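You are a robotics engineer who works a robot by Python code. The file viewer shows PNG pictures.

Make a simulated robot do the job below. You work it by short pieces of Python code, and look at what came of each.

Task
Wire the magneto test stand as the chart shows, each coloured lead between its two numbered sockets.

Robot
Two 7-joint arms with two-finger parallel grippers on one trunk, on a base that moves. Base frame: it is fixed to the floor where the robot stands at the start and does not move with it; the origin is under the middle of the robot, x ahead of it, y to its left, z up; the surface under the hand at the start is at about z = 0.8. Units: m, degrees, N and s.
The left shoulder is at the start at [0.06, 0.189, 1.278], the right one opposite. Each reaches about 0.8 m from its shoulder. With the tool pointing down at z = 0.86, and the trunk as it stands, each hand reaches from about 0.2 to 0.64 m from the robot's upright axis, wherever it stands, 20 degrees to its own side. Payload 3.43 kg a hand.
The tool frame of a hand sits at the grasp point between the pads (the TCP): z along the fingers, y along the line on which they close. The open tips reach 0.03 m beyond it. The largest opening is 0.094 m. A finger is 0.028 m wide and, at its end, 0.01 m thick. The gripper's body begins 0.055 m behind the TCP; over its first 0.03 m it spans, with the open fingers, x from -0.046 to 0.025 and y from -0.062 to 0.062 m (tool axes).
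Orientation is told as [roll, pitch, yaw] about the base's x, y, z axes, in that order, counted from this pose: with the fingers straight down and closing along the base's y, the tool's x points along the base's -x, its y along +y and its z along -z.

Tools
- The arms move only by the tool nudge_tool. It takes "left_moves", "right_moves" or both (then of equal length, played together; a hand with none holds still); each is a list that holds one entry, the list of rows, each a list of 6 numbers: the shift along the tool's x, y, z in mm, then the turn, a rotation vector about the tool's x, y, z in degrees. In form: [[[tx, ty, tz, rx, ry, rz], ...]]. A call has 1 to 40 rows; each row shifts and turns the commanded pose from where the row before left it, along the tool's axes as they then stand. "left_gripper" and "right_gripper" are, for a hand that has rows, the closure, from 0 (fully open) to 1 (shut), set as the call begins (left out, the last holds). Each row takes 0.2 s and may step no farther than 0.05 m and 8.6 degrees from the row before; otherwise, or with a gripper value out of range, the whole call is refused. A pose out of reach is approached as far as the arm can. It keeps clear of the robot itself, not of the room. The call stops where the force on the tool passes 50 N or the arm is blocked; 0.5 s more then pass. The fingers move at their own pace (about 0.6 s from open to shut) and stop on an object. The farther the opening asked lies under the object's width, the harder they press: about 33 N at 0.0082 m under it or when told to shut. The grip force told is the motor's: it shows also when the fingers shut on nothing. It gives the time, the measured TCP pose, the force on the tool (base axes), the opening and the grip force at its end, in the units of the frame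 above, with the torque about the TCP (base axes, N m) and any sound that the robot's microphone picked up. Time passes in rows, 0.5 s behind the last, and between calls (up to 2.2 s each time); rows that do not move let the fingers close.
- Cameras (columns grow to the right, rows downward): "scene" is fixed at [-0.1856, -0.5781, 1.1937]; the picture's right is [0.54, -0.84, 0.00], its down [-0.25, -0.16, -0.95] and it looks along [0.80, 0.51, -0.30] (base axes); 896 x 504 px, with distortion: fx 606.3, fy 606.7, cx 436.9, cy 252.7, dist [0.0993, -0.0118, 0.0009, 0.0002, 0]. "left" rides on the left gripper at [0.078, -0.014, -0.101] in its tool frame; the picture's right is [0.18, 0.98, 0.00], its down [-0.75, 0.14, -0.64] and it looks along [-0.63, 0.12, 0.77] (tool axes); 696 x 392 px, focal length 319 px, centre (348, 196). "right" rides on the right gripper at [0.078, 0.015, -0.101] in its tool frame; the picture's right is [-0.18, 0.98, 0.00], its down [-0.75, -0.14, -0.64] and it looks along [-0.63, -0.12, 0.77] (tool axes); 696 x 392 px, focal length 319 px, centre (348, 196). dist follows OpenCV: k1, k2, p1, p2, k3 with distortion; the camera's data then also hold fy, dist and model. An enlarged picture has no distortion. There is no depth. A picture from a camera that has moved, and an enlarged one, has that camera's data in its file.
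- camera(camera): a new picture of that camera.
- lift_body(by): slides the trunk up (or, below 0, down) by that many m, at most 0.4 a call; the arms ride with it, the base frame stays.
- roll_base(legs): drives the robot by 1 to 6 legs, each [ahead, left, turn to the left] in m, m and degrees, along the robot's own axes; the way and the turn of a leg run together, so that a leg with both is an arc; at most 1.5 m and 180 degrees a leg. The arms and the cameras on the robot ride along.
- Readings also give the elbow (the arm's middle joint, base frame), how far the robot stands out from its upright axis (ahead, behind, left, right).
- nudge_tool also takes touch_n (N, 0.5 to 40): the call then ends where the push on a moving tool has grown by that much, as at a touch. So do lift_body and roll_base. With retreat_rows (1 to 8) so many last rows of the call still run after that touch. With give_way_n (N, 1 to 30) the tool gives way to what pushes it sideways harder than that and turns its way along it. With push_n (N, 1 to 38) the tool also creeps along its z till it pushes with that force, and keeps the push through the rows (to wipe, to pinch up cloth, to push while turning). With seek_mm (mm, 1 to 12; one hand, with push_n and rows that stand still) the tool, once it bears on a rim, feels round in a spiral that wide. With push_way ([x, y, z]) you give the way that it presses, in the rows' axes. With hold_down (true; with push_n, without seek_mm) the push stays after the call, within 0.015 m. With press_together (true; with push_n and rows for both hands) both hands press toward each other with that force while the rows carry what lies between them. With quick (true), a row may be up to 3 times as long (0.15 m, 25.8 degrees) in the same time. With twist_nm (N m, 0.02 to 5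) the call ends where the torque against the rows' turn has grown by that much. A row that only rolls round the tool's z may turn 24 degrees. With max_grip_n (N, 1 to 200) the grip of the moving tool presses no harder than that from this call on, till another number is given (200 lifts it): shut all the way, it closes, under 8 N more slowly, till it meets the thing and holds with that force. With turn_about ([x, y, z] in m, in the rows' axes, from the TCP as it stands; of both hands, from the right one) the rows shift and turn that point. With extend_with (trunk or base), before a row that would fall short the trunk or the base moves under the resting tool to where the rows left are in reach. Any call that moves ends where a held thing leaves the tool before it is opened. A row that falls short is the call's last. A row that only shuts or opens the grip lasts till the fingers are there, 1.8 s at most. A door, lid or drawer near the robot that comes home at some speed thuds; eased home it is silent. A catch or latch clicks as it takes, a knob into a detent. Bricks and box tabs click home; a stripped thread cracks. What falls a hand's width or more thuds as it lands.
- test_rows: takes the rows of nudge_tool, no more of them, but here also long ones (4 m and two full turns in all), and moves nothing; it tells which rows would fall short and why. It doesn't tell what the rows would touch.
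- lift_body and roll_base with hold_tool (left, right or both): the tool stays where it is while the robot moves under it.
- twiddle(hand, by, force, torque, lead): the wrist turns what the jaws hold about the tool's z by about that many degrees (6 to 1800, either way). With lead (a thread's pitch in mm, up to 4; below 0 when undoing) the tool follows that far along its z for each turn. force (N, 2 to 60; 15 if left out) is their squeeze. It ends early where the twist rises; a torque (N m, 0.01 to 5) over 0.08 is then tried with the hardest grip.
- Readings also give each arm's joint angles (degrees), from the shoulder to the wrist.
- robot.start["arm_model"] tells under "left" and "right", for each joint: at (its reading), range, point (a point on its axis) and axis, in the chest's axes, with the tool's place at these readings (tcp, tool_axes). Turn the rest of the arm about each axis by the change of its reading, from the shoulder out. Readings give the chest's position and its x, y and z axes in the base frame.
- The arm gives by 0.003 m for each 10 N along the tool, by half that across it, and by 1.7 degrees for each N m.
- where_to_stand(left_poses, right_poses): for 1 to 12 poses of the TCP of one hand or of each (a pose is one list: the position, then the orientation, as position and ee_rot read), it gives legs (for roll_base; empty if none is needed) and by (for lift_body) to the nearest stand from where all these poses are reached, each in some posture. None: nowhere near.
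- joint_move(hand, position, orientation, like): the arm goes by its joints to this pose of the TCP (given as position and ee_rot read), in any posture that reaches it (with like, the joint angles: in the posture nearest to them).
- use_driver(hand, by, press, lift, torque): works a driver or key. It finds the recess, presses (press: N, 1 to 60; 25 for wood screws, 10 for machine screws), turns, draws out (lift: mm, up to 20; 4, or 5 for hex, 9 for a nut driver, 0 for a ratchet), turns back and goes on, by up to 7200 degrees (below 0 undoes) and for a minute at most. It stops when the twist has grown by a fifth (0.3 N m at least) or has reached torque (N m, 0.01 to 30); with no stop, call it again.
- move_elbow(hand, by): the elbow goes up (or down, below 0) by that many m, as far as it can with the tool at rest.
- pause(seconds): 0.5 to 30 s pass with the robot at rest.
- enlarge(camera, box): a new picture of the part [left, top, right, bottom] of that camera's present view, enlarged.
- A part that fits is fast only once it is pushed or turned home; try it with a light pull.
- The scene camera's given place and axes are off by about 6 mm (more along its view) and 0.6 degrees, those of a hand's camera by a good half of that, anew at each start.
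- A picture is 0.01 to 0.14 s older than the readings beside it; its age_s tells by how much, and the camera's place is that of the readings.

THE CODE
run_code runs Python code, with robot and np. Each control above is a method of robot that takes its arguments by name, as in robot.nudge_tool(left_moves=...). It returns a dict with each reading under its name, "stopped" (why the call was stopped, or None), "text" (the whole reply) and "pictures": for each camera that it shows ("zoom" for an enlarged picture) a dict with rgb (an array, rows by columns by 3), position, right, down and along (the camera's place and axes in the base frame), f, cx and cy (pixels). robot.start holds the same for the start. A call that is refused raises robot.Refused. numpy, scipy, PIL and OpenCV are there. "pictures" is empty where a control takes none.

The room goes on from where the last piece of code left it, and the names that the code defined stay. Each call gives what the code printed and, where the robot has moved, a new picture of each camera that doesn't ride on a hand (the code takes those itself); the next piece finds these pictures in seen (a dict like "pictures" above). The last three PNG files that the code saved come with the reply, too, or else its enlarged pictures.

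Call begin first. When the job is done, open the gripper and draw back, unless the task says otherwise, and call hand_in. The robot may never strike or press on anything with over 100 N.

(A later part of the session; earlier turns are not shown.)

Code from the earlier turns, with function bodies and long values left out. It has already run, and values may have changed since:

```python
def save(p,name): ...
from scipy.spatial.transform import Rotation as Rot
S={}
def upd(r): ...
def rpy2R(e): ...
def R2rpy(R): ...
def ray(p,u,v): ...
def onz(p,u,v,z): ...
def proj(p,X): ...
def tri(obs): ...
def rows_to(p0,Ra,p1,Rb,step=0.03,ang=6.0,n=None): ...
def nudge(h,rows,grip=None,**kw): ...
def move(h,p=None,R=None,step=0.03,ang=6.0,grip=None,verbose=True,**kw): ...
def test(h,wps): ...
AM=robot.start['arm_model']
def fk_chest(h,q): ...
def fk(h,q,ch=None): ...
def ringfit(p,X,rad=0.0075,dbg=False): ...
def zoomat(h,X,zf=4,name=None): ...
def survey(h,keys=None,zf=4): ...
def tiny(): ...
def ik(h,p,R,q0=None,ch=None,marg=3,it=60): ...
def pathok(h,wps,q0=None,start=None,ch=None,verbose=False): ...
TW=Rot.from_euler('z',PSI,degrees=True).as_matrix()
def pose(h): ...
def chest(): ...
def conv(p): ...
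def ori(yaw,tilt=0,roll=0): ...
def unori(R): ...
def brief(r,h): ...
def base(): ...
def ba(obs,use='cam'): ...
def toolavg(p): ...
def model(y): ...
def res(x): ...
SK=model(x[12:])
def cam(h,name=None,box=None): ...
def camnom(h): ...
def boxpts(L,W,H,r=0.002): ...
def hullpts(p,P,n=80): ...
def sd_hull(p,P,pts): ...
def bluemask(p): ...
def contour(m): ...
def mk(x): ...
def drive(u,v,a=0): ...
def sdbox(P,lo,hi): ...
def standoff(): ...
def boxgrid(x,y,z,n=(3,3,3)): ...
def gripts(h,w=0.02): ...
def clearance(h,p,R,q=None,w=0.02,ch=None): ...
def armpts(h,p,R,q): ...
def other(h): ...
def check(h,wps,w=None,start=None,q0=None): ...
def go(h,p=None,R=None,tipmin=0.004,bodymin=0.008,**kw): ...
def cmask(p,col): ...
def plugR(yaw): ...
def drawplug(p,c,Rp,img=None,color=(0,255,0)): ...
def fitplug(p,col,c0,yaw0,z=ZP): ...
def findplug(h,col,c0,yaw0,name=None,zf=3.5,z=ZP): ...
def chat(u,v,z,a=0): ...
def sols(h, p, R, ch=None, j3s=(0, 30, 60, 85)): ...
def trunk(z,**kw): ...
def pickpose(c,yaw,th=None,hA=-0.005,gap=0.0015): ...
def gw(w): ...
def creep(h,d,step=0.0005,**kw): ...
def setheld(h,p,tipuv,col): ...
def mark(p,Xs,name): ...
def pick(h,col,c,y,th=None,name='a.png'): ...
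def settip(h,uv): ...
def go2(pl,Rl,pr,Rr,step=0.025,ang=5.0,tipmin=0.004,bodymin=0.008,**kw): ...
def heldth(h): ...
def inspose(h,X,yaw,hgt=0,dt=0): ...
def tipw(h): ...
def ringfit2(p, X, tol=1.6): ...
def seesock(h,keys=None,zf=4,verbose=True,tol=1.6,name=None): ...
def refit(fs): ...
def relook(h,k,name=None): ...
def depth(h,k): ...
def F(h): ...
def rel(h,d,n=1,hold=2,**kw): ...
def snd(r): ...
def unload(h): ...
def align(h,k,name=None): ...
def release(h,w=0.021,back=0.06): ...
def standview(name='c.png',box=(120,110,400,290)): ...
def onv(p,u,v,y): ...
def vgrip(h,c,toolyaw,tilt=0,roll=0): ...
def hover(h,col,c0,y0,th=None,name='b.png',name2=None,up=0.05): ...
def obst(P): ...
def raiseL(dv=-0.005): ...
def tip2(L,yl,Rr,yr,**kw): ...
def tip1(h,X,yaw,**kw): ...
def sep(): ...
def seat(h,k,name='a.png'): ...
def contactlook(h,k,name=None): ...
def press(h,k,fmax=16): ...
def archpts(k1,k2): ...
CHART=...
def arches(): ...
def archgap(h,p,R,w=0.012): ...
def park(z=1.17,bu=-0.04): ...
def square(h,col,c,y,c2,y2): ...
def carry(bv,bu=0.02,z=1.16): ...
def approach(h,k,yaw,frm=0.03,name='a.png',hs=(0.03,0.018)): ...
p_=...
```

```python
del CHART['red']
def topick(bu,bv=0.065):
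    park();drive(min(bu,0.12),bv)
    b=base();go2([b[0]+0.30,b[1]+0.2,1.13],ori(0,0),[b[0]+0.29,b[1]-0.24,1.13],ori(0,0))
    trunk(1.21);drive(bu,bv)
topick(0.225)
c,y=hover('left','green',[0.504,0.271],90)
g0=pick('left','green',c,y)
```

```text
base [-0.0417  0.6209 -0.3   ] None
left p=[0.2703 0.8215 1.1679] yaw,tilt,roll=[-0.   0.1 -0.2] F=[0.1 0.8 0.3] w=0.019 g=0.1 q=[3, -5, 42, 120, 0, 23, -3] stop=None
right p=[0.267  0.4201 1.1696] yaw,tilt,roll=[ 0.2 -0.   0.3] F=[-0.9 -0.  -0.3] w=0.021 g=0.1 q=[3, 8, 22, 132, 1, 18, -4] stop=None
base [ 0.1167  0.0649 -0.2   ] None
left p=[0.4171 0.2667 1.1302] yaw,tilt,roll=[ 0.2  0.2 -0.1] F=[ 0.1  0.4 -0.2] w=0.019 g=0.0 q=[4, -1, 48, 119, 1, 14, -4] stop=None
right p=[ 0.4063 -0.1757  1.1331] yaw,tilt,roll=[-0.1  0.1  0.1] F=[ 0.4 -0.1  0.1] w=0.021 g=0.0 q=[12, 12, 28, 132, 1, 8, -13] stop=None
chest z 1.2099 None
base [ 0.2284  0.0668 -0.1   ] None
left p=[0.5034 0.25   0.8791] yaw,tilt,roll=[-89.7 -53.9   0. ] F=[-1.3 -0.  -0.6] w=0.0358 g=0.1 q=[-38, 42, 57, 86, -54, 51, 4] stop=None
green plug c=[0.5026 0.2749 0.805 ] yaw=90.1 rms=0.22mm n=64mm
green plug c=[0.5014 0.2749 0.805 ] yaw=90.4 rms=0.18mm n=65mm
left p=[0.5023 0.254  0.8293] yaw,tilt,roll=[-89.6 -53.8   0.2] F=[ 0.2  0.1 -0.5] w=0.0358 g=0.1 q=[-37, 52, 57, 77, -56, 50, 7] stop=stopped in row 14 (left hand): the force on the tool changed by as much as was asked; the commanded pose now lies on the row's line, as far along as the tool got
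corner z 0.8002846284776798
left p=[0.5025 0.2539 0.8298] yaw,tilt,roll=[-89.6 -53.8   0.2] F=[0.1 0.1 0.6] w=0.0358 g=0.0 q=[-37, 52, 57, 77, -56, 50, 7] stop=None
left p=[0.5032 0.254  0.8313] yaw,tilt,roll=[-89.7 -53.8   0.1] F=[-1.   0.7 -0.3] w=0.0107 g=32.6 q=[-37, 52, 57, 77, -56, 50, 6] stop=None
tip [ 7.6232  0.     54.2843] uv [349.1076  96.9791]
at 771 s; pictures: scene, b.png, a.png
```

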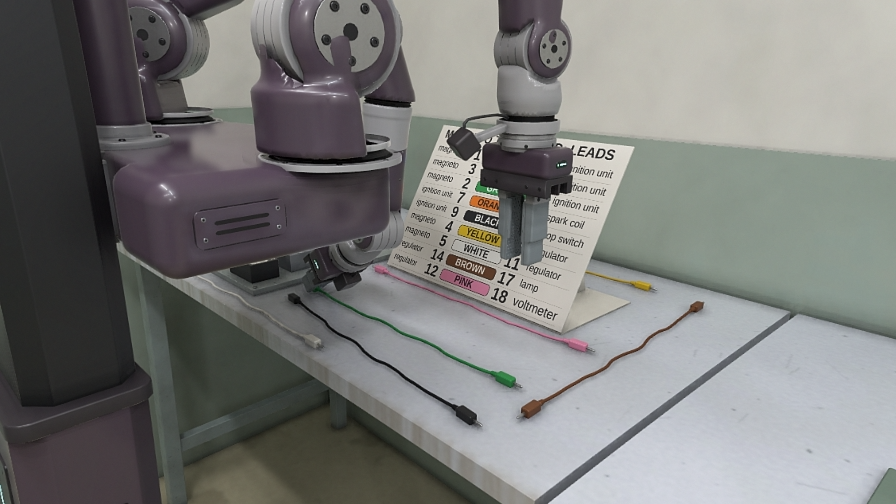

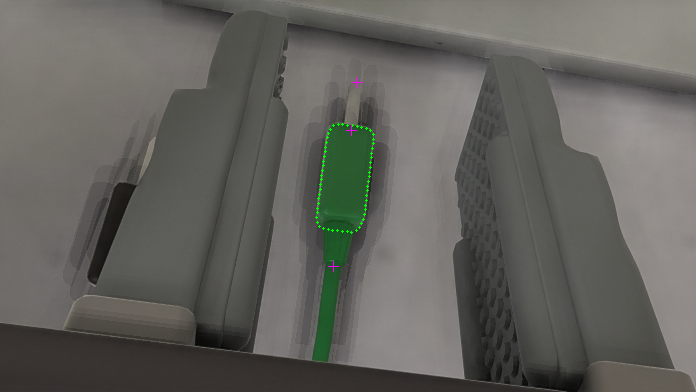

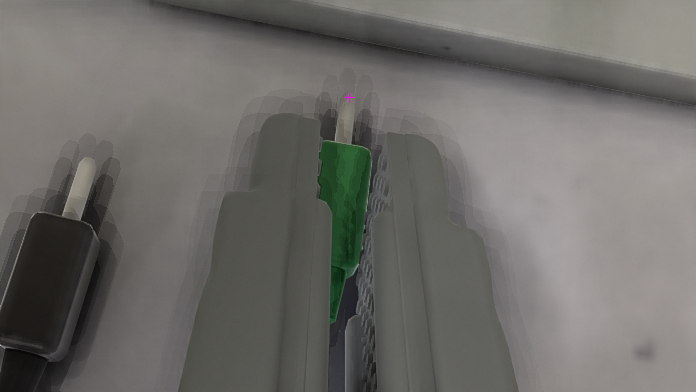

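```python
settip('left',(348,92))
raiseL()
c,y=hover('right','green',[0.50,-0.17],-90)
g0=pick('right','green',c,y)
```

```text
[ 8.2771 -0.3586 55.1779]
left p=[0.5039 0.2488 0.9109] yaw,tilt,roll=[-74.9  -0.2   0.3] F=[ 1.4  0.3 -1. ] w=0.0107 g=32.6 q=[-1, 6, 65, 108, -76, 0, 2] stop=None
right p=[ 0.501  -0.1481  0.8791] yaw,tilt,roll=[ 89.7 -54.1   0.1] F=[-0.5  0.1  0.2] w=0.0357 g=0.1 q=[-34, 45, 50, 94, -63, 49, 10] stop=None
green plug c=[ 0.5067 -0.162   0.805 ] yaw=-89.7 rms=0.28mm n=53mm
green plug c=[ 0.5057 -0.1621  0.805 ] yaw=-90.6 rms=0.22mm n=62mm
right p=[ 0.5054 -0.1422  0.8296] yaw,tilt,roll=[ 89.4 -53.8  -0.1] F=[ 0.2 -0.5  0.6] w=0.0357 g=0.1 q=[-34, 56, 49, 84, -62, 49, 11] stop=stopped in row 14 (right hand): the force on the tool changed by as much as was asked; the commanded pose now lies on the row's line, as far along as the tool got
corner z 0.8005844125876983
right p=[ 0.505  -0.1418  0.83  ] yaw,tilt,roll=[ 89.4 -53.8  -0.1] F=[-0.2 -1.1 -0.1] w=0.0357 g=0.0 q=[-34, 56, 49, 84, -62, 49, 11] stop=None
right p=[ 0.5047 -0.1428  0.831 ] yaw,tilt,roll=[ 89.4 -53.8  -0.1] F=[-0.8  0.5  0.6] w=0.0112 g=32.9 q=[-34, 56, 49, 84, -62, 49, 11] stop=None
tip [ 6.4715  0.     52.6825] uv [340.4688 108.3052]
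at 786 s; pictures: scene, b.png, a.png
```

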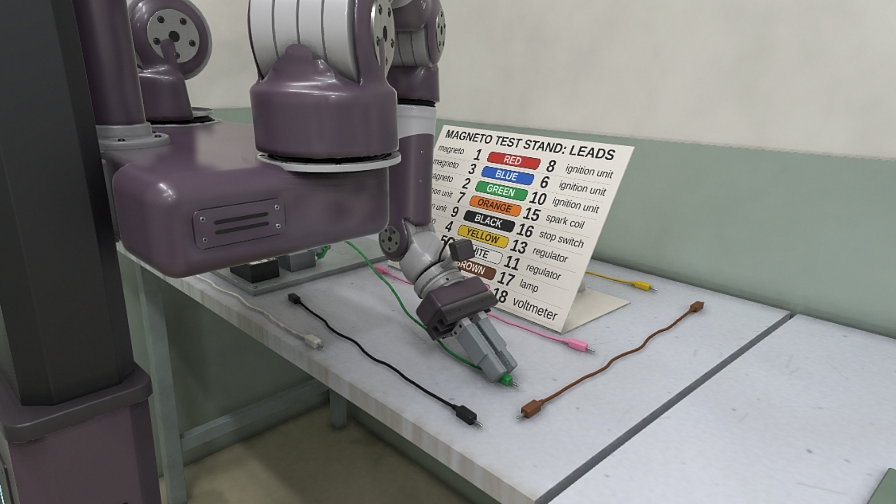

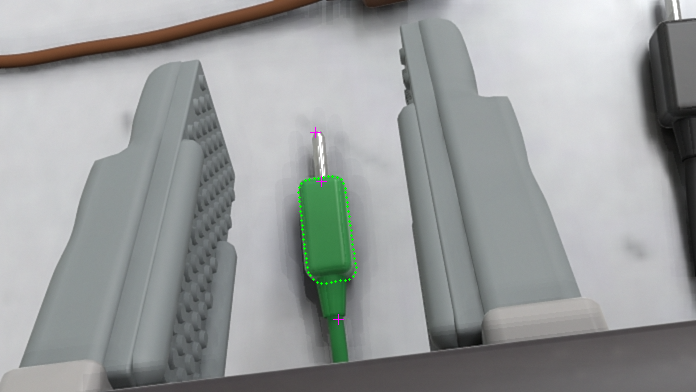

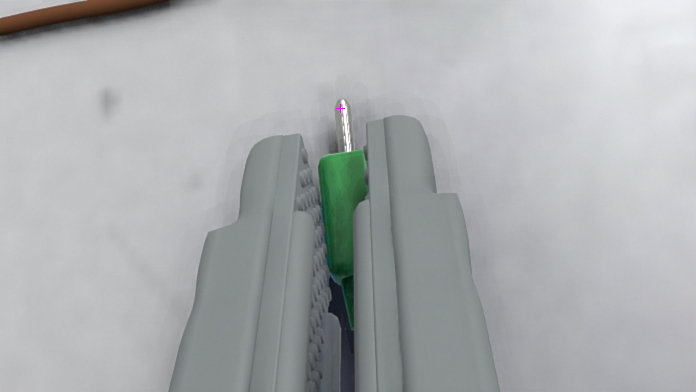

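```python
settip('right',(342,99))
carry(0.60,bu=0.03)
standview('a.png',(40,0,400,260))
tip2([0.41,0.735,0.08],-5,[0.45,0.56,0.06],10,step=0.015);sep()
upd(robot.pause(seconds=1))
refit([seesock('left',[9,10,2,16]),seesock('right',[9,10,2,4,5,11])])
cam('right','b.png');standview('c.png',(100,60,380,260))
for yw in(0,5,10):print(yw,archgap('right',*inspose('right',SK[2],yw,0.012)),archgap('right',*inspose('right',SK[2],yw,-0.014)))
```

```text
[ 7.7194  0.5596 54.3875]
Traceback (most recent call last):
  File "code76", line 3, in <module>
    carry(0.60,bu=0.03)
    ~~~~~^^^^^^^^^^^^^^
  File "code65", line 8, in carry
    go2([u,b[1]+0.14,1.0],ori(-60,0),[u,b[1]-0.14,1.0],ori(60,0))
    ~~~^^^^^^^^^^^^^^^^^^^^^^^^^^^^^^^^^^^^^^^^^^^^^^^^^^^^^^^^^^
  File "code31", line 10, in go2
    if worst>0.002: raise RuntimeError(f'not reachable {h} {p} {unori(R)} {np.round(q)}')
                    ^^^^^^^^^^^^^^^^^^^^^^^^^^^^^^^^^^^^^^^^^^^^^^^^^^^^^^^^^^^^^^^^^^^^^
RuntimeError: not reachable right [ 0.5282 -0.0732  1.    ] [60. -0.  0.] [-12.  29.   2. 144.  -0.   6. -48.]
at 790 s; pictures: scene
```

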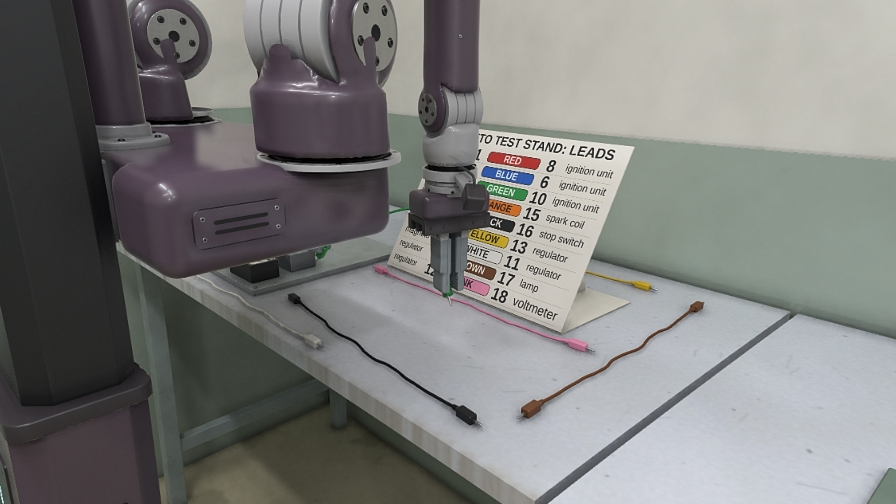

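```python
print(S['left_joint angles'],S['right_joint angles'])
def reach(h,p,R,worst,q):
    t=robot.test_rows(**{h+'_moves':[rows_to(*pose(h),p,R,n=1)]})['text']
    if 'every row is in reach' not in t: raise RuntimeError(f'not reachable {h} {p} {unori(R)} {np.round(q)} {worst:.3f} {t}')
def fell(h,p,R,r):
    if not r['stopped'] and (np.linalg.norm(pose(h)[0]-p)>0.007 or np.degrees(Rot.from_matrix(pose(h)[1].T@R).magnitude())>2): raise RuntimeError('fell short: '+brief(r,h)+str([l for l in r['text'].split('\n') if 'reach' in l or 'short' in l]))
def go(h,p=None,R=None,tipmin=0.004,bodymin=0.008,**kw):
    p0,Ra=pose(h);p=p0 if p is None else np.array(p,float);R=Ra if R is None else R
    w=None if kw.get('grip') is None else max(S[h+'_width'] if kw['grip']>0.9 else 0,0.094*(1-kw['grip']))
    worst,q,cl,jump=check(h,[(p,R)],w);reach(h,p,R,worst,q)
    bad={k:v for k,v in cl.items() if v[0]<(tipmin if k=='tip' else bodymin)}
    if bad: raise RuntimeError(f'clearance {h} {p} {unori(R)} {bad}')
    r=move(h,p,R,**kw);fell(h,p,R,r);return r
def go2(pl,Rl,pr,Rr,step=0.025,ang=5.0,tipmin=0.004,bodymin=0.008,verbose=True,**kw):
    T={'left':(np.array(pl,float),Rl),'right':(np.array(pr,float),Rr)};n=1
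    for h,(p,R) in T.items():
        worst,q,cl,jump=check(h,[(p,R)]);cl.pop('other')
        if worst>0.002:reach(h,p,R,worst,q)
        bad={k:v for k,v in cl.items() if v[0]<(tipmin if k=='tip' else bodymin)}
        if bad: raise RuntimeError(f'clearance {h} {bad}')
        n=max(n,len(rows_to(*pose(h),p,R,step,ang)))
    rows={h:rows_to(*pose(h),*T[h],n=n) for h in T}
    for i in range(0,n,40):
        r=upd(robot.nudge_tool(left_moves=[rows['left'][i:i+40]],right_moves=[rows['right'][i:i+40]],**kw))
        if r['stopped']:break
    for h in T:
        if verbose or r['stopped']:print(brief(r,h))
        fell(h,*T[h],r)
    return r
def carry2(bv,bu=0.02,z=1.16):
    b=base();u=max(min(pose('right')[0][0],b[0]+0.33),b[0]+0.315)
    go2([u,b[1]+0.14,1.0],ori(-60,0),[u,b[1]-0.14,1.0],ori(60,0))
    drive(bu,b[1]);trunk(1.34);b=base()
    go2([b[0]+0.40,b[1]+0.125,z],ori(-11,5),[b[0]+0.40,b[1]-0.125,z],ori(11,5),verbose=False)
    go2([b[0]+0.41,b[1]+0.122,z],ori(-11,36),[b[0]+0.41,b[1]-0.122,z],ori(11,36))
    drive(bu,bv)
def carry(bv,bu=0.02,z=1.16):
    p_,R_=pose('right');go('right',p_+[0,0.005,0.04],tipmin=-1,step=0.012,verbose=False)
    go('right',[max(p_[0],base()[0]+0.30),p_[1]+0.08,0.93],ori(75,0),verbose=False)
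    carry2(bv,bu,z)
carry2(0.60,bu=0.03)
standview('a.png',(40,0,400,260))
tip2([0.41,0.735,0.08],-5,[0.45,0.56,0.06],10,step=0.015);sep()
upd(robot.pause(seconds=1))
refit([seesock('left',[9,10,2,16]),seesock('right',[9,10,2,4,5,11])])
cam('right','b.png');standview('c.png',(100,60,380,260))
for yw in(0,5,10):print(yw,archgap('right',*inspose('right',SK[2],yw,0.012)),archgap('right',*inspose('right',SK[2],yw,-0.014)))
```

```text
[-0.9, 5.8, 65.4, 108.4, -75.9, 0.4, 2.2] [-16.2, 12.0, 51.8, 116.2, -65.5, 0.2, 6.6]
left p=[0.5429 0.206  1.0009] yaw,tilt,roll=[-59.9  -0.   -0.1] F=[-0.4 -0.5 -0.4] w=0.0107 g=33.1 q=[-10, 6, 44, 116, 0, 14, -50] stop=None
right p=[ 0.5413 -0.0736  1.0007] yaw,tilt,roll=[60.2 -0.1 -0.1] F=[-0.2  0.8 -0.6] w=0.0111 g=33.1 q=[-12, 1, 51, 112, 0, 16, -48] stop=None
base [ 0.0261  0.0674 -0.3   ] None
chest z 1.3406 None
left p=[0.4315 0.1911 1.1596] yaw,tilt,roll=[-10.9  27.1   0. ] F=[-0.4 -0.5 -1.7] w=0.0107 g=33.4 q=[-10, -16, 60, 106, 13, 2, -13] stop=None
Traceback (most recent call last):
  File "code77", line 42, in <module>
    carry2(0.60,bu=0.03)
    ~~~~~~^^^^^^^^^^^^^^
  File "code77", line 36, in carry2
    go2([b[0]+0.41,b[1]+0.122,z],ori(-11,36),[b[0]+0.41,b[1]-0.122,z],ori(11,36))
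    ~~~^^^^^^^^^^^^^^^^^^^^^^^^^^^^^^^^^^^^^^^^^^^^^^^^^^^^^^^^^^^^^^^^^^^^^^^^^^
  File "code77", line 29, in go2
    fell(h,*T[h],r)
    ~~~~^^^^^^^^^^^
  File "code77", line 7, in fell
    if not r['stopped'] and (np.linalg.norm(pose(h)[0]-p)>0.007 or np.degrees(Rot.from_matrix(pose(h)[1].T@R).magnitude())>2): raise RuntimeError('fell short: '+brief(r,h)+str([l for l in r['text'].split('\n') if 'reach' in l or 'short' in l]))
                                                                                                                               ^^^^^^^^^^^^^^^^^^^^^^^^^^^^^^^^^^^^^^^^^^^^^^^^^^^^^^^^^^^^^^^^^^^^^^^^^^^^^^^^^^^^^^^^^^^^^^^^^^^^^^^^^^^^^^^^^^^^^
RuntimeError: fell short: left p=[0.4315 0.1911 1.1596] yaw,tilt,roll=[-10.9  27.1   0. ] F=[-0.4 -0.5 -1.7] w=0.0107 g=33.4 q=[-10, -16, 60, 106, 13, 2, -13] stop=None['left hand out of reach, approached as far as the arm can: row 6 (row 6: joint 2 at its end (1 is at the shoulder); short by 0.001 m and 4.0 degrees)']
at 803 s; pictures: scene
```

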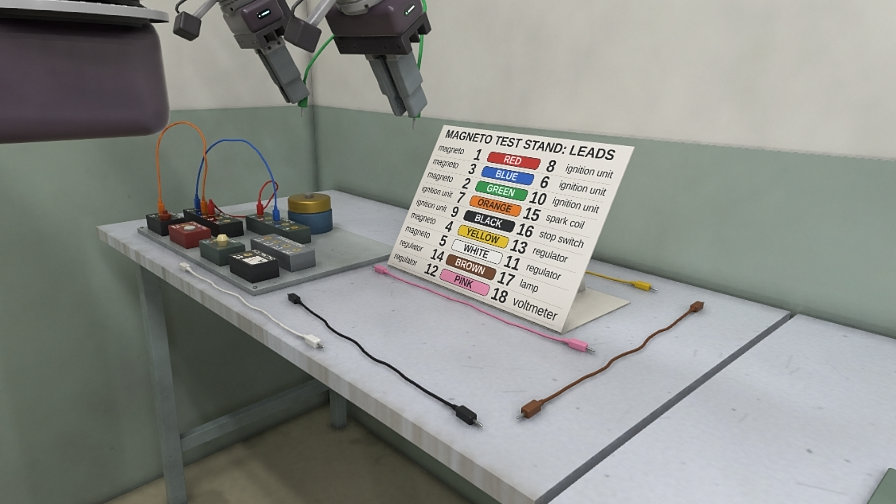

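```python
print(S['chest position'],S['right_joint angles'])
trunk(1.36);b=base()
go2([b[0]+0.42,b[1]+0.125,1.08],ori(-11,27),[b[0]+0.42,b[1]-0.125,1.08],ori(11,27))
go2([b[0]+0.42,b[1]+0.122,1.08],ori(-11,36),[b[0]+0.42,b[1]-0.122,1.08],ori(11,36))
go2([b[0]+0.41,b[1]+0.122,1.15],ori(-11,36),[b[0]+0.41,b[1]-0.122,1.15],ori(11,36))
print(S['chest position'])
drive(0.03,0.60)
def carry2(bv,bu=0.02,z=1.15):
    b=base();u=max(min(pose('right')[0][0],b[0]+0.33),b[0]+0.315)
    go2([u,b[1]+0.14,1.0],ori(-60,0),[u,b[1]-0.14,1.0],ori(60,0),verbose=False)
    drive(bu,b[1]);trunk(1.36);b=base()
    go2([b[0]+0.41,b[1]+0.125,1.07],ori(-11,3),[b[0]+0.41,b[1]-0.125,1.07],ori(11,3),verbose=False)
    go2([b[0]+0.42,b[1]+0.122,1.05],ori(-11,36),[b[0]+0.42,b[1]-0.122,1.05],ori(11,36),verbose=False)
    go2([b[0]+0.41,b[1]+0.122,z],ori(-11,36),[b[0]+0.41,b[1]-0.122,z],ori(11,36))
    drive(bu,bv)
standview('a.png',(40,0,400,260))
tip2([0.41,0.735,0.08],-5,[0.45,0.56,0.06],10,step=0.015);sep()
upd(robot.pause(seconds=1))
refit([seesock('left',[9,10,2,16]),seesock('right',[9,10,2,4,5,11])])
cam('right','b.png');standview('c.png',(100,60,380,260))
for yw in(0,5,10):print(yw,archgap('right',*inspose('right',SK[2],yw,0.012)),archgap('right',*inspose('right',SK[2],yw,-0.014)))
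```

```text
[0.0437, 0.055, 1.32] [-11.9, -10.5, 54.1, 112.8, 2.8, -8.1, -2.3]
chest z 1.3569 None
left p=[0.4466 0.1901 1.0808] yaw,tilt,roll=[-11.1  27.3  -0.3] F=[-0.6 -0.9 -0.9] w=0.0107 g=32.6 q=[-9, -13, 93, 77, 161, 4, -163] stop=None
right p=[ 0.4457 -0.0574  1.0798] yaw,tilt,roll=[11.1 27.2 -0.1] F=[-0.1  0.2 -0.8] w=0.0111 g=32.7 q=[-11, 15, 54, 104, 0, -20, 0] stop=None
Traceback (most recent call last):
  File "code78", line 5, in <module>
    go2([b[0]+0.42,b[1]+0.122,1.08],ori(-11,36),[b[0]+0.42,b[1]-0.122,1.08],ori(11,36))
    ~~~^^^^^^^^^^^^^^^^^^^^^^^^^^^^^^^^^^^^^^^^^^^^^^^^^^^^^^^^^^^^^^^^^^^^^^^^^^^^^^^^
  File "code77", line 19, in go2
    if worst>0.002:reach(h,p,R,worst,q)
                   ~~~~~^^^^^^^^^^^^^^^
  File "code77", line 5, in reach
    if 'every row is in reach' not in t: raise RuntimeError(f'not reachable {h} {p} {unori(R)} {np.round(q)} {worst:.3f} {t}')
                                         ^^^^^^^^^^^^^^^^^^^^^^^^^^^^^^^^^^^^^^^^^^^^^^^^^^^^^^^^^^^^^^^^^^^^^^^^^^^^^^^^^^^^^
RuntimeError: not reachable left [0.4461 0.1894 1.08  ] [-11.  36.   0.] [  -6.  -12.   92.   82.  161.   17. -166.] 0.016 left hand would fall short: row 1 (row 1: joint 3, 5 at its end (1 is at the shoulder); short by 0.002 m and 7.0 degrees; another posture of the arm reaches the last pose; with extend_with the robot looks for a place from which the rows are in reach)
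at 808 s; pictures: scene
```

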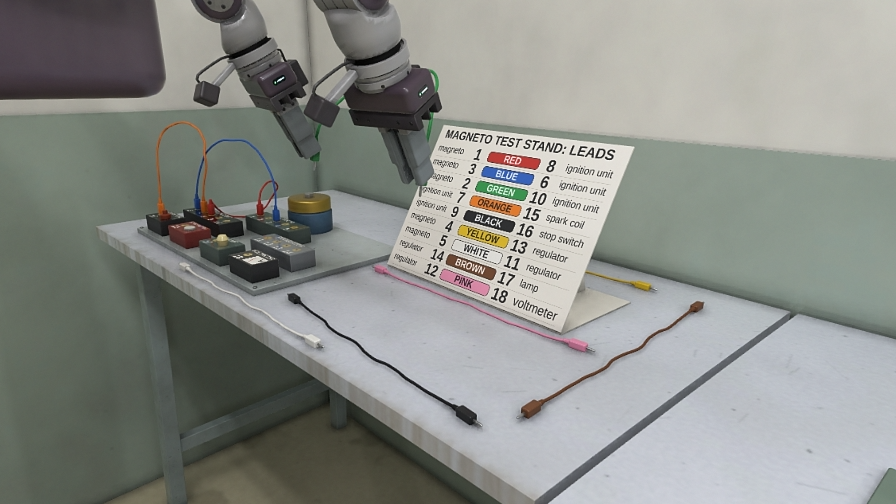

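```python
def jmove(h,p,R,like):
    r=upd(robot.joint_move(hand=h,position=[float(x) for x in TW@np.array(p)],orientation=[float(x) for x in R2rpy(TW@R)],like=[float(x) for x in like]));print(brief(r,h));return r
b=base()
jmove('left',[b[0]+0.42,b[1]+0.125,1.08],ori(-11,27),[-10,5,68,95,0,-14,0])
go2([b[0]+0.42,b[1]+0.122,1.08],ori(-11,36),[b[0]+0.42,b[1]-0.122,1.08],ori(11,36))
go2([b[0]+0.42,b[1]+0.122,1.14],ori(-11,36),[b[0]+0.42,b[1]-0.122,1.14],ori(11,36))
print(S['chest position'])
standview('a.png',(200,0,600,290))
```

```text
Traceback (most recent call last):
  File "code79", line 5, in <module>
    jmove('left',[b[0]+0.42,b[1]+0.125,1.08],ori(-11,27),[-10,5,68,95,0,-14,0])
    ~~~~~^^^^^^^^^^^^^^^^^^^^^^^^^^^^^^^^^^^^^^^^^^^^^^^^^^^^^^^^^^^^^^^^^^^^^^
  File "code79", line 3, in jmove
    r=upd(robot.joint_move(hand=h,position=[float(x) for x in TW@np.array(p)],orientation=[float(x) for x in R2rpy(TW@R)],like=[float(x) for x in like]));print(brief(r,h));return r
          ~~~~~~~~~~~~~~~~^^^^^^^^^^^^^^^^^^^^^^^^^^^^^^^^^^^^^^^^^^^^^^^^^^^^^^^^^^^^^^^^^^^^^^^^^^^^^^^^^^^^^^^^^^^^^^^^^^^^^^^^^^^^^^^^^^^^^^^^^^^^^^
Refused: it found no way there; nothing moved
at 808 s; pictures: scene
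```

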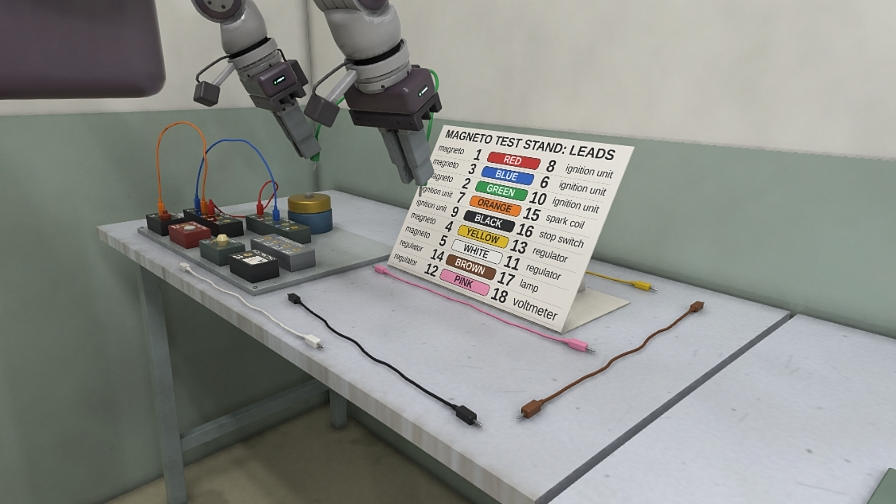

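```python
def planeyaw(h,p):
    c,C=chest();s=c+C@AM[h]['point'][1];return np.degrees(np.arctan2(p[1]-s[1],p[0]-s[0]))
def cross(h,tilt,p=None):
    # pitch through the straight wrist inside the arm's plane
    p0,R0_=pose(h);p=p0 if p is None else np.array(p);yw=planeyaw(h,p)
    go(h,p,ori(yw,unori(R0_)[1]),verbose=False)
    if abs(S[h+'_joint angles'][4])>12:print('warning j5',S[h+'_joint angles'])
    go(h,p,ori(yw,tilt),ang=8)
p_=pose('left')[0]
go('left',p_,ori(-25,24));go('left',p_,ori(-25,3));go('left',[p_[0]-0.01,p_[1],1.04],ori(-11,0))
cross('left',38)
```

```text
left p=[0.4457 0.19   1.0801] yaw,tilt,roll=[-25.1  24.1   0.2] F=[ 0.3  0.2 -0.5] w=0.0107 g=33.6 q=[-5, 4, 69, 91, 133, 10, -151] stop=None
left p=[0.4446 0.1913 1.0792] yaw,tilt,roll=[-25.1   8.7   0. ] F=[0.1 0.5 0. ] w=0.0107 g=32.6 q=[-8, 51, -9, 130, 81, 2, -97] stop=None
Traceback (most recent call last):
  File "code80", line 11, in <module>
    go('left',p_,ori(-25,24));go('left',p_,ori(-25,3));go('left',[p_[0]-0.01,p_[1],1.04],ori(-11,0))
                              ~~^^^^^^^^^^^^^^^^^^^^^^
  File "code77", line 14, in go
    r=move(h,p,R,**kw);fell(h,p,R,r);return r
                       ~~~~^^^^^^^^^
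  File "code77", line 7, in fell
    if not r['stopped'] and (np.linalg.norm(pose(h)[0]-p)>0.007 or np.degrees(Rot.from_matrix(pose(h)[1].T@R).magnitude())>2): raise RuntimeError('fell short: '+brief(r,h)+str([l for l in r['text'].split('\n') if 'reach' in l or 'short' in l]))
                                                                                                                               ^^^^^^^^^^^^^^^^^^^^^^^^^^^^^^^^^^^^^^^^^^^^^^^^^^^^^^^^^^^^^^^^^^^^^^^^^^^^^^^^^^^^^^^^^^^^^^^^^^^^^^^^^^^^^^^^^^^^^
RuntimeError: fell short: left p=[0.4446 0.1913 1.0792] yaw,tilt,roll=[-25.1   8.7   0. ] F=[0.1 0.5 0. ] w=0.0107 g=32.6 q=[-8, 51, -9, 130, 81, 2, -97] stop=None[]
at 811 s; pictures: scene
```

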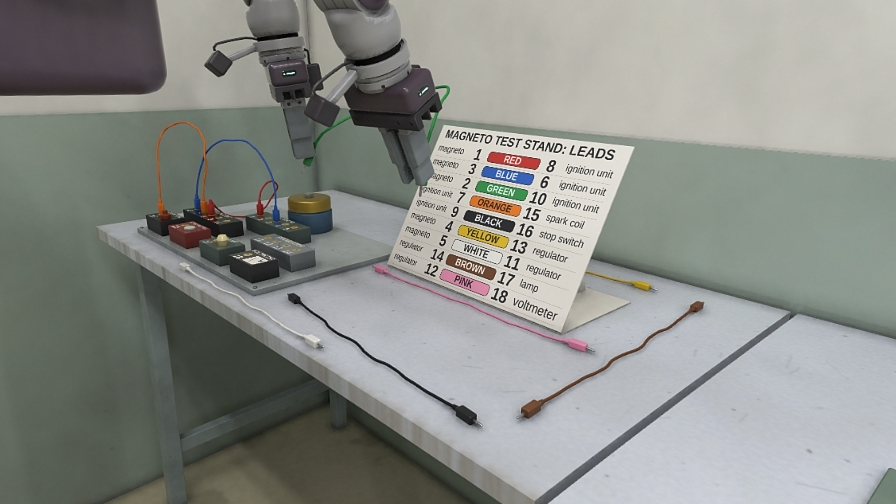

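```python
p_=pose('left')[0]
move('left',p_,ori(-25,-4),ang=2)
move('left',p_,ori(-12,-5),ang=2)
```

```text
left p=[0.4446 0.1898 1.0818] yaw,tilt,roll=[-25.1   8.7   0. ] F=[ 0.2  0.1 -0.8] w=0.0107 g=33.1 q=[-8, 51, -10, 130, 80, 2, -96] stop=None
left p=[0.4451 0.1914 1.0787] yaw,tilt,roll=[-12.2  -4.9  -0.2] F=[ 0.4  0.2 -0.3] w=0.0107 g=33.1 q=[-9, 56, -14, 120, 0, 22, -2] stop=None
at 815 s; pictures: scene
```

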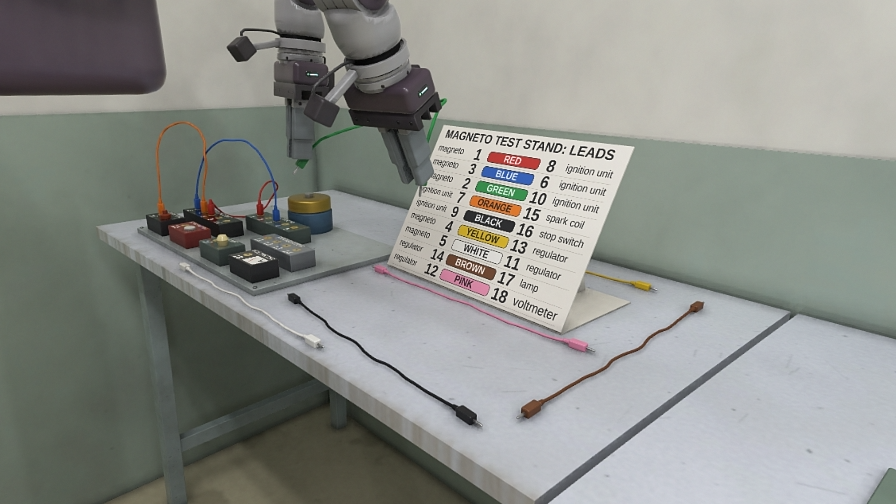

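```python
cross('left',36)
b=base()
go2([b[0]+0.42,b[1]+0.122,1.08],ori(-11,36),[b[0]+0.42,b[1]-0.122,1.08],ori(11,36))
go2([b[0]+0.42,b[1]+0.122,1.15],ori(-11,36),[b[0]+0.42,b[1]-0.122,1.15],ori(11,36))
print(S['chest position'])
standview('a.png',(200,0,600,290))
```

```text
left p=[0.4459 0.192  1.0798] yaw,tilt,roll=[-10.   35.9   0. ] F=[ 0.   0.3 -0.1] w=0.0107 g=32.9 q=[-9, 51, 0, 143, 0, -49, 0] stop=None
left p=[0.4458 0.1906 1.0789] yaw,tilt,roll=[-10.8  35.8   0.1] F=[-0.1  0.7  0.3] w=0.0107 g=32.7 q=[-9, 51, 0, 142, -1, -49, 0] stop=None
right p=[ 0.4465 -0.0531  1.0804] yaw,tilt,roll=[10.9 35.5  0. ] F=[ 0.1 -0.1 -0.8] w=0.0111 g=32.9 q=[-12, 14, 57, 107, 0, -33, 0] stop=None
left p=[0.4467 0.1892 1.1499] yaw,tilt,roll=[-10.9  36.2  -0.4] F=[0.1 0.5 0.1] w=0.0107 g=32.6 q=[-9, 37, -4, 148, -2, -37, 0] stop=None
right p=[ 0.4469 -0.0553  1.1492] yaw,tilt,roll=[11.5 36.2 -0.1] F=[-0.1 -1.2 -0.7] w=0.0111 g=33.2 q=[-11, 2, 50, 116, -1, -24, 0] stop=None
[0.0447, 0.0548, 1.3451]
at 820 s; pictures: scene, a.png
```

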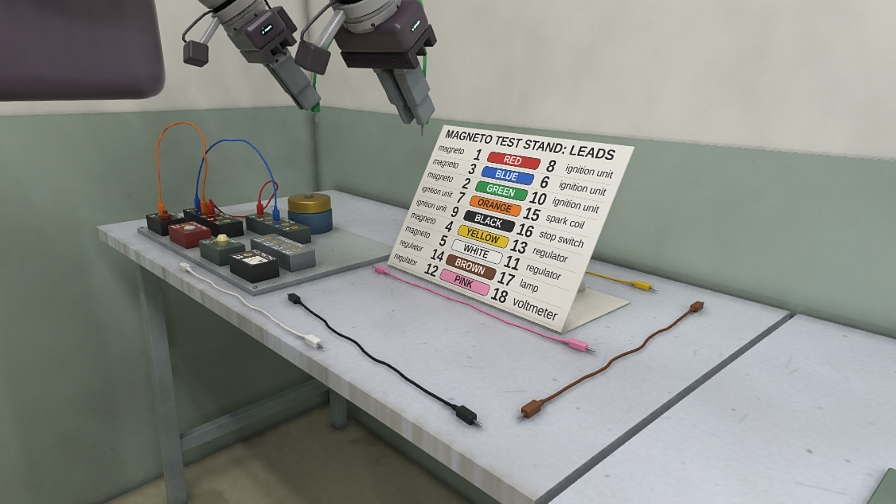

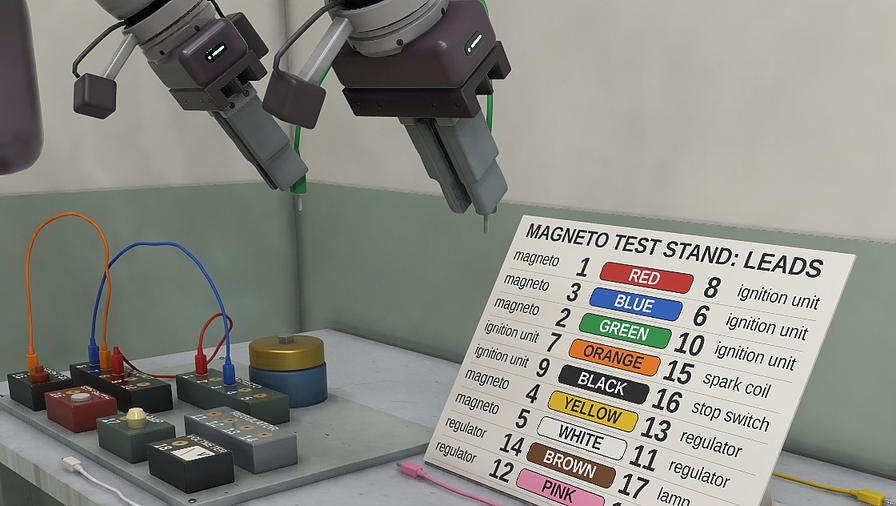

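```python
def carry2(bv,bu=0.02,z=1.14):
    b=base();u=max(min(pose('right')[0][0],b[0]+0.33),b[0]+0.315)
    go2([u,b[1]+0.14,1.0],ori(-60,0),[u,b[1]-0.14,1.0],ori(60,0),verbose=False)
    drive(bu,b[1]);trunk(1.36);b=base()
    pl,pr=np.array([b[0]+0.42,b[1]+0.122,1.05]),np.array([b[0]+0.42,b[1]-0.122,1.05]);yl,yr=planeyaw('left',pl),planeyaw('right',pr)
    go2(pl,ori(yl,-3),pr,ori(yr,-3),verbose=False)
    go2(pl,ori(yl,36),pr,ori(yr,36),ang=8)
    go2([pl[0],pl[1],z],ori(yl,36),[pr[0],pr[1],z],ori(yr,36))
    drive(bu,bv)
drive(0.03,0.60)
tip2([0.41,0.735,0.08],-5,[0.45,0.56,0.06],10,step=0.015);sep()
upd(robot.pause(seconds=1))
refit([seesock('left',[9,10,2,16]),seesock('right',[9,10,2,4,5,11])])
cam('right','b.png');standview('c.png',(100,60,380,260))
for yw in(0,5,10):print(yw,archgap('right',*inspose('right',SK[2],yw,0.012)),archgap('right',*inspose('right',SK[2],yw,-0.014)))
```

```text
base [0.0232 0.5971 0.2   ] None
left p=[0.3845 0.7395 0.9762] yaw,tilt,roll=[-5.1 36.1 -0.2] F=[-0.4  0.1 -1. ] w=0.0107 g=33.3 q=[-11, 68, 13, 133, 4, -71, 4] stop=None
right p=[0.4255 0.558  0.9542] yaw,tilt,roll=[10.2 36.3 -0.1] F=[ 0.5  0.1 -0.6] w=0.0111 g=32.9 q=[-30, 43, 56, 89, 17, -44, 4] stop=None
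hand gap 0.061 tips [0.41  0.737 0.927] [0.451 0.563 0.906]
left {2: ([-5.6, 0.5], 8.64, 1.0), 9: ([-5.7, 0.1], 8.48, 1.0), 10: ([-5.6, 0.0], 8.53, 1.0), 16: ([-5.6, -0.4], 8.0, 1.0)}
right {2: ([-3.8, 1.1], 8.32, 1.0), 5: ([-3.0, 0.6], 8.27, 1.0), 9: ([-4.4, 1.1], 8.46, 1.0), 10: ([-4.3, 1.0], 8.43, 1.0), 11: ([-3.4, 0.4], 8.05, 1.0), 12: ([-3.1, 0.1], 8.05, 1.0)}
stand offset [-3.  -0.7] rot 0.66 rms [0.65 0.4 ]
0 {'blue': (15, 'box')} {'blue': (17, 'fing')}
5 {'blue': (14, 'box')} {'blue': (15, 'fing')}
10 {'blue': (12, 'fing')} {'blue': (13, 'fing')}
at 828 s; pictures: scene, b.png, c.png
```

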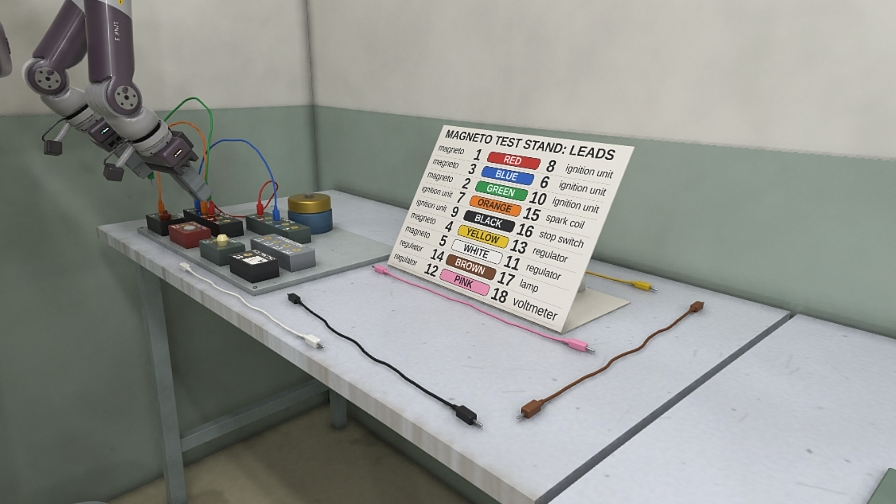

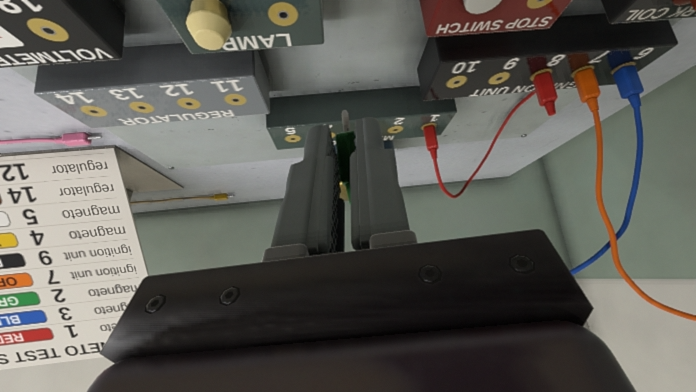

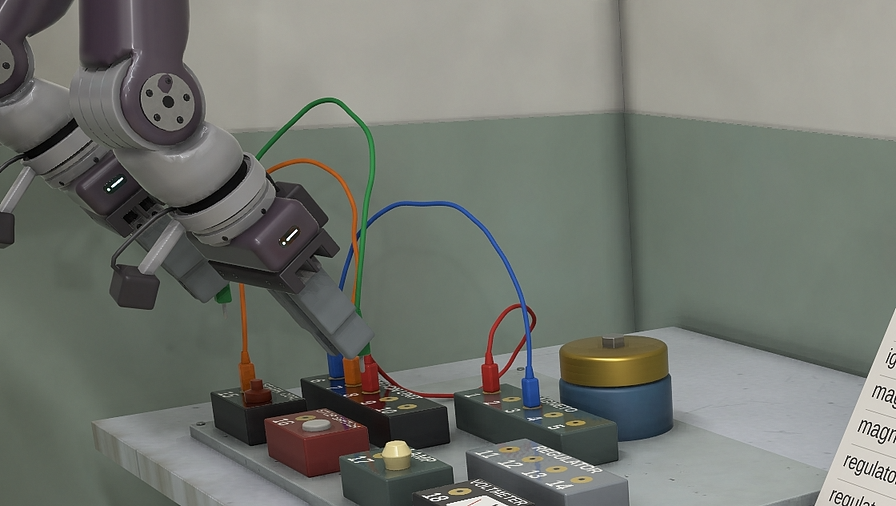

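```python
tip1('right',[0.52,0.615,0.03],3,step=0.012);sep()
approach('right',2,3,frm=0.035,hs=(0.02,0.012),name='a.png');sep()
cam('right','b.png');standview('c.png',(130,100,380,280))
```

```text
right p=[0.4942 0.6117 0.9233] yaw,tilt,roll=[ 2.7 36.   0. ] F=[-0.5 -0.1  0. ] w=0.0111 g=33.2 q=[-34, 59, 42, 73, 37, -31, -6] stop=None
hand gap 0.033 tips [0.41  0.737 0.927] [0.52  0.614 0.875]
right p=[0.5817 0.6245 0.9021] yaw,tilt,roll=[ 3.2 36.1  0.2] F=[ 1.6  0.7 -0.2] w=0.0111 g=33.1 q=[-29, 77, 24, 59, 49, -20, -26] stop=None
right 2 socket-tip mm [ 0.67 -1.14 -7.65] ring r 8.34 1.0 vs map [ 0.71 -0.51]
right 2 socket-tip mm [ 0.28  0.   -2.93] ring r 8.36 0.9583333333333334 vs map [0.55 0.47]
hand gap 0.057 tips [0.41  0.737 0.927] [0.607 0.626 0.849]
at 837 s; pictures: scene, a.png, b.png, c.png
```

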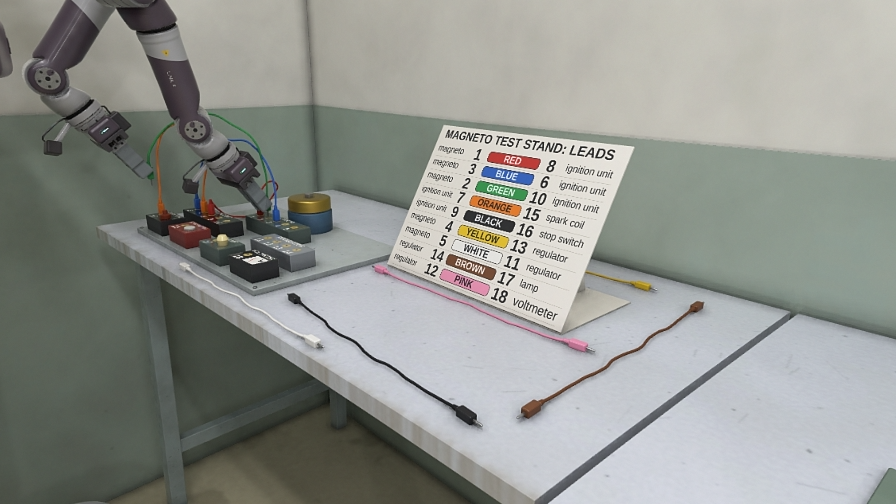

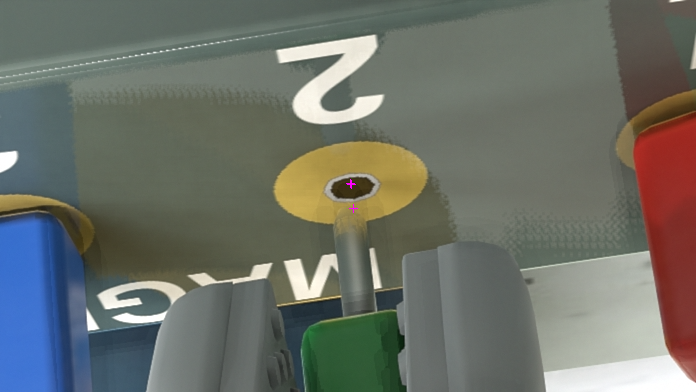

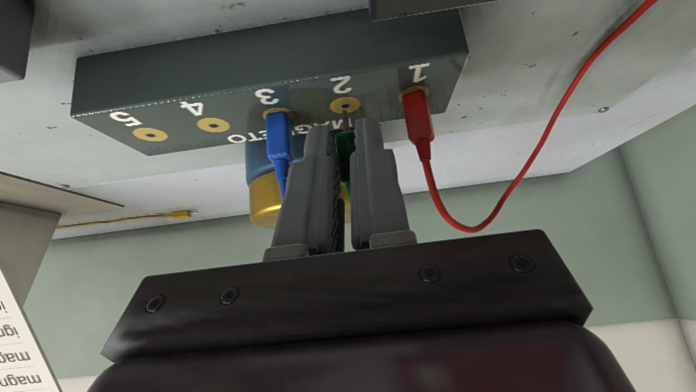

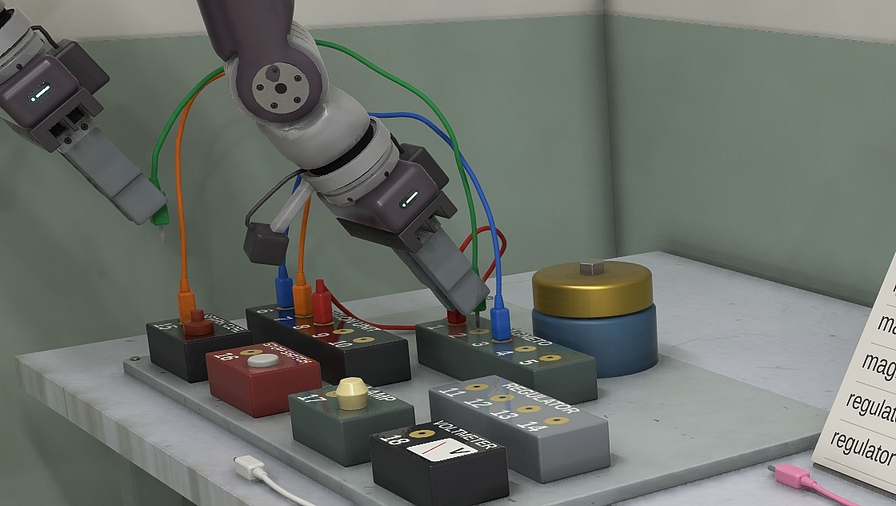

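```python
if seat('right',2):
    release('right',w=0.018,back=0.06)
    p_,R_=pose('right');go('right',p_+[-0.06,-0.05,0.02],step=0.015,verbose=False)
    go('right',[0.46,0.47,1.0],ori(5,36),verbose=False);go('right',[0.43,0.41,1.12],ori(0,36))
    tip1('left',[0.44,0.66,0.05],15,step=0.012)
    approach('left',10,15,name='b.png')
standview('c.png',(130,100,380,280))
```

```text
-2.1:(0,0,-0) -0.9:(0,0,-1) -0.9:(0,0,0) 0.1:(-0,0,-1) 1.7:(0,0,-0) 2.0:(-1,0,0) 3.1:(3,-2,1) 3.5:(2,-1,2) 4.5:(0,0,4) 5.8:(1,-0,3) 6.0:(-0,-0,2) 6.5:(1,-1,4) 7.0:(-1,0,4) 9.3:(1,-1,6) 9.8:(0,-1,8) 9.9:(-1,0,9) 12.6:(-1,-0,7) 12.8:(-3,-1,8)['heard: snap'] 13.7:(-0,-1,7) 12.6:(-1,0,7) 12.6:(-2,-0,9) 12.6:(-1,-2,12) 12.7:(-2,-1,14) 12.6:(-1,-2,15) 12.6:(-3,-2,19)
right 2 seated snap True tip-map [  2.3   1.4 -12.6]
unloaded [1.6 2.3 2.1]
right p=[0.5808 0.6236 0.8774] yaw,tilt,roll=[ 2.9 36.1  0. ] F=[-0.8 -0.1  0.8] w=0.0179 g=0.1 q=[-29, 82, 22, 56, 51, -20, -27] stop=None
right p=[0.5445 0.6211 0.9261] yaw,tilt,roll=[ 2.9 36.1  0. ] F=[ 0.1  0.5 -0.2] w=0.0179 g=0.1 q=[-31, 65, 33, 68, 43, -24, -17] stop=None []
right p=[0.4293 0.409  1.1189] yaw,tilt,roll=[-0.2 35.7  0. ] F=[ 1.  -0.4 -0.1] w=0.0179 g=0.1 q=[0, 8, 50, 119, 1, -33, 0] stop=None
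left p=[0.4141 0.6547 0.9455] yaw,tilt,roll=[15.3 36.4  0.2] F=[0.6 0.2 0. ] w=0.0107 g=32.8 q=[-37, 75, 6, 116, 39, -49, 18] stop=None
left p=[0.5016 0.6559 0.9033] yaw,tilt,roll=[15.3 36.4 -0.2] F=[-0.5  0.3 -0.7] w=0.0107 g=32.9 q=[-28, 86, 0, 97, 40, -39, 4] stop=None
left 10 socket-tip mm [-0.18  0.46 -8.37] ring r 8.28 1.0 vs map [0.19 0.66]
left 10 socket-tip mm [ 1.19 -0.06 -4.56] ring r 8.31 0.9583333333333334 vs map [0.61 0.91]
at 878 s; pictures: scene, a.png, b.png, c.png
```

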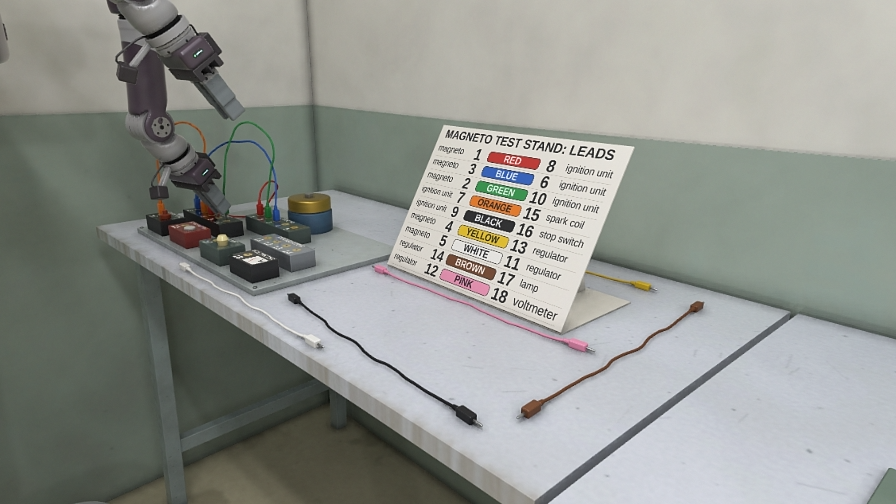

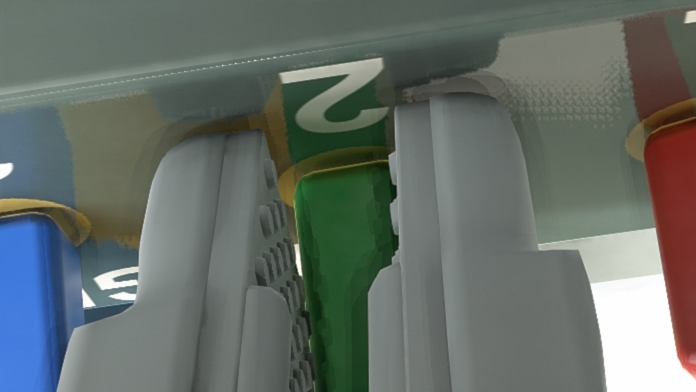

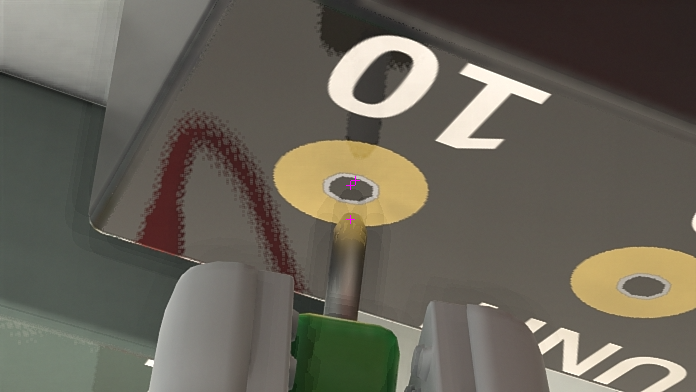

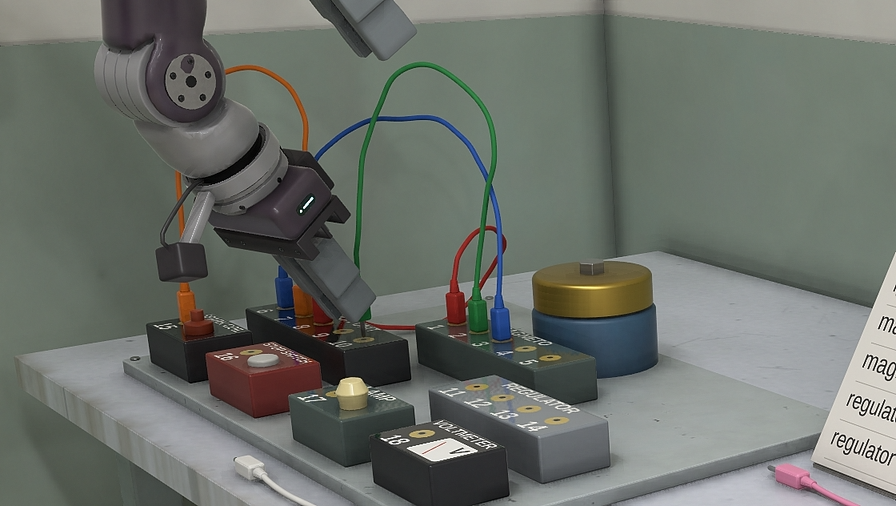

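```python
if seat('left',10):
    release('left',w=0.021,back=0.05)
    p_,R_=pose('left');go('left',p_+[-0.05,-0.02,0.015],step=0.015,verbose=False)
    cam('left','b.png')
standview('c.png',(130,100,380,280))
```

```text
-0.9:(1,0,-1) -1.1:(-0,1,-0) 0.8:(-1,-0,0) 0.9:(-0,0,0) 2.4:(-1,1,1) 2.8:(-1,-1,1) 2.7:(-0,-0,1) 4.4:(-1,0,3) 4.5:(-1,1,4) 4.8:(-0,-1,3) 6.9:(-0,0,4) 7.9:(-1,0,6) 8.1:(0,-1,7) 7.5:(-2,1,9) 7.8:(-0,0,10) 10.5:(0,1,8) 12.8:(-0,-0,9)['heard: snap'] 11.5:(1,1,8) 11.5:(-0,0,10) 11.5:(0,2,14) 11.5:(-0,1,16)
left 10 NOT SURE snap True tip-map [ -0.3   1.1 -11.5]
at 893 s; pictures: scene, a.png, c.png
```

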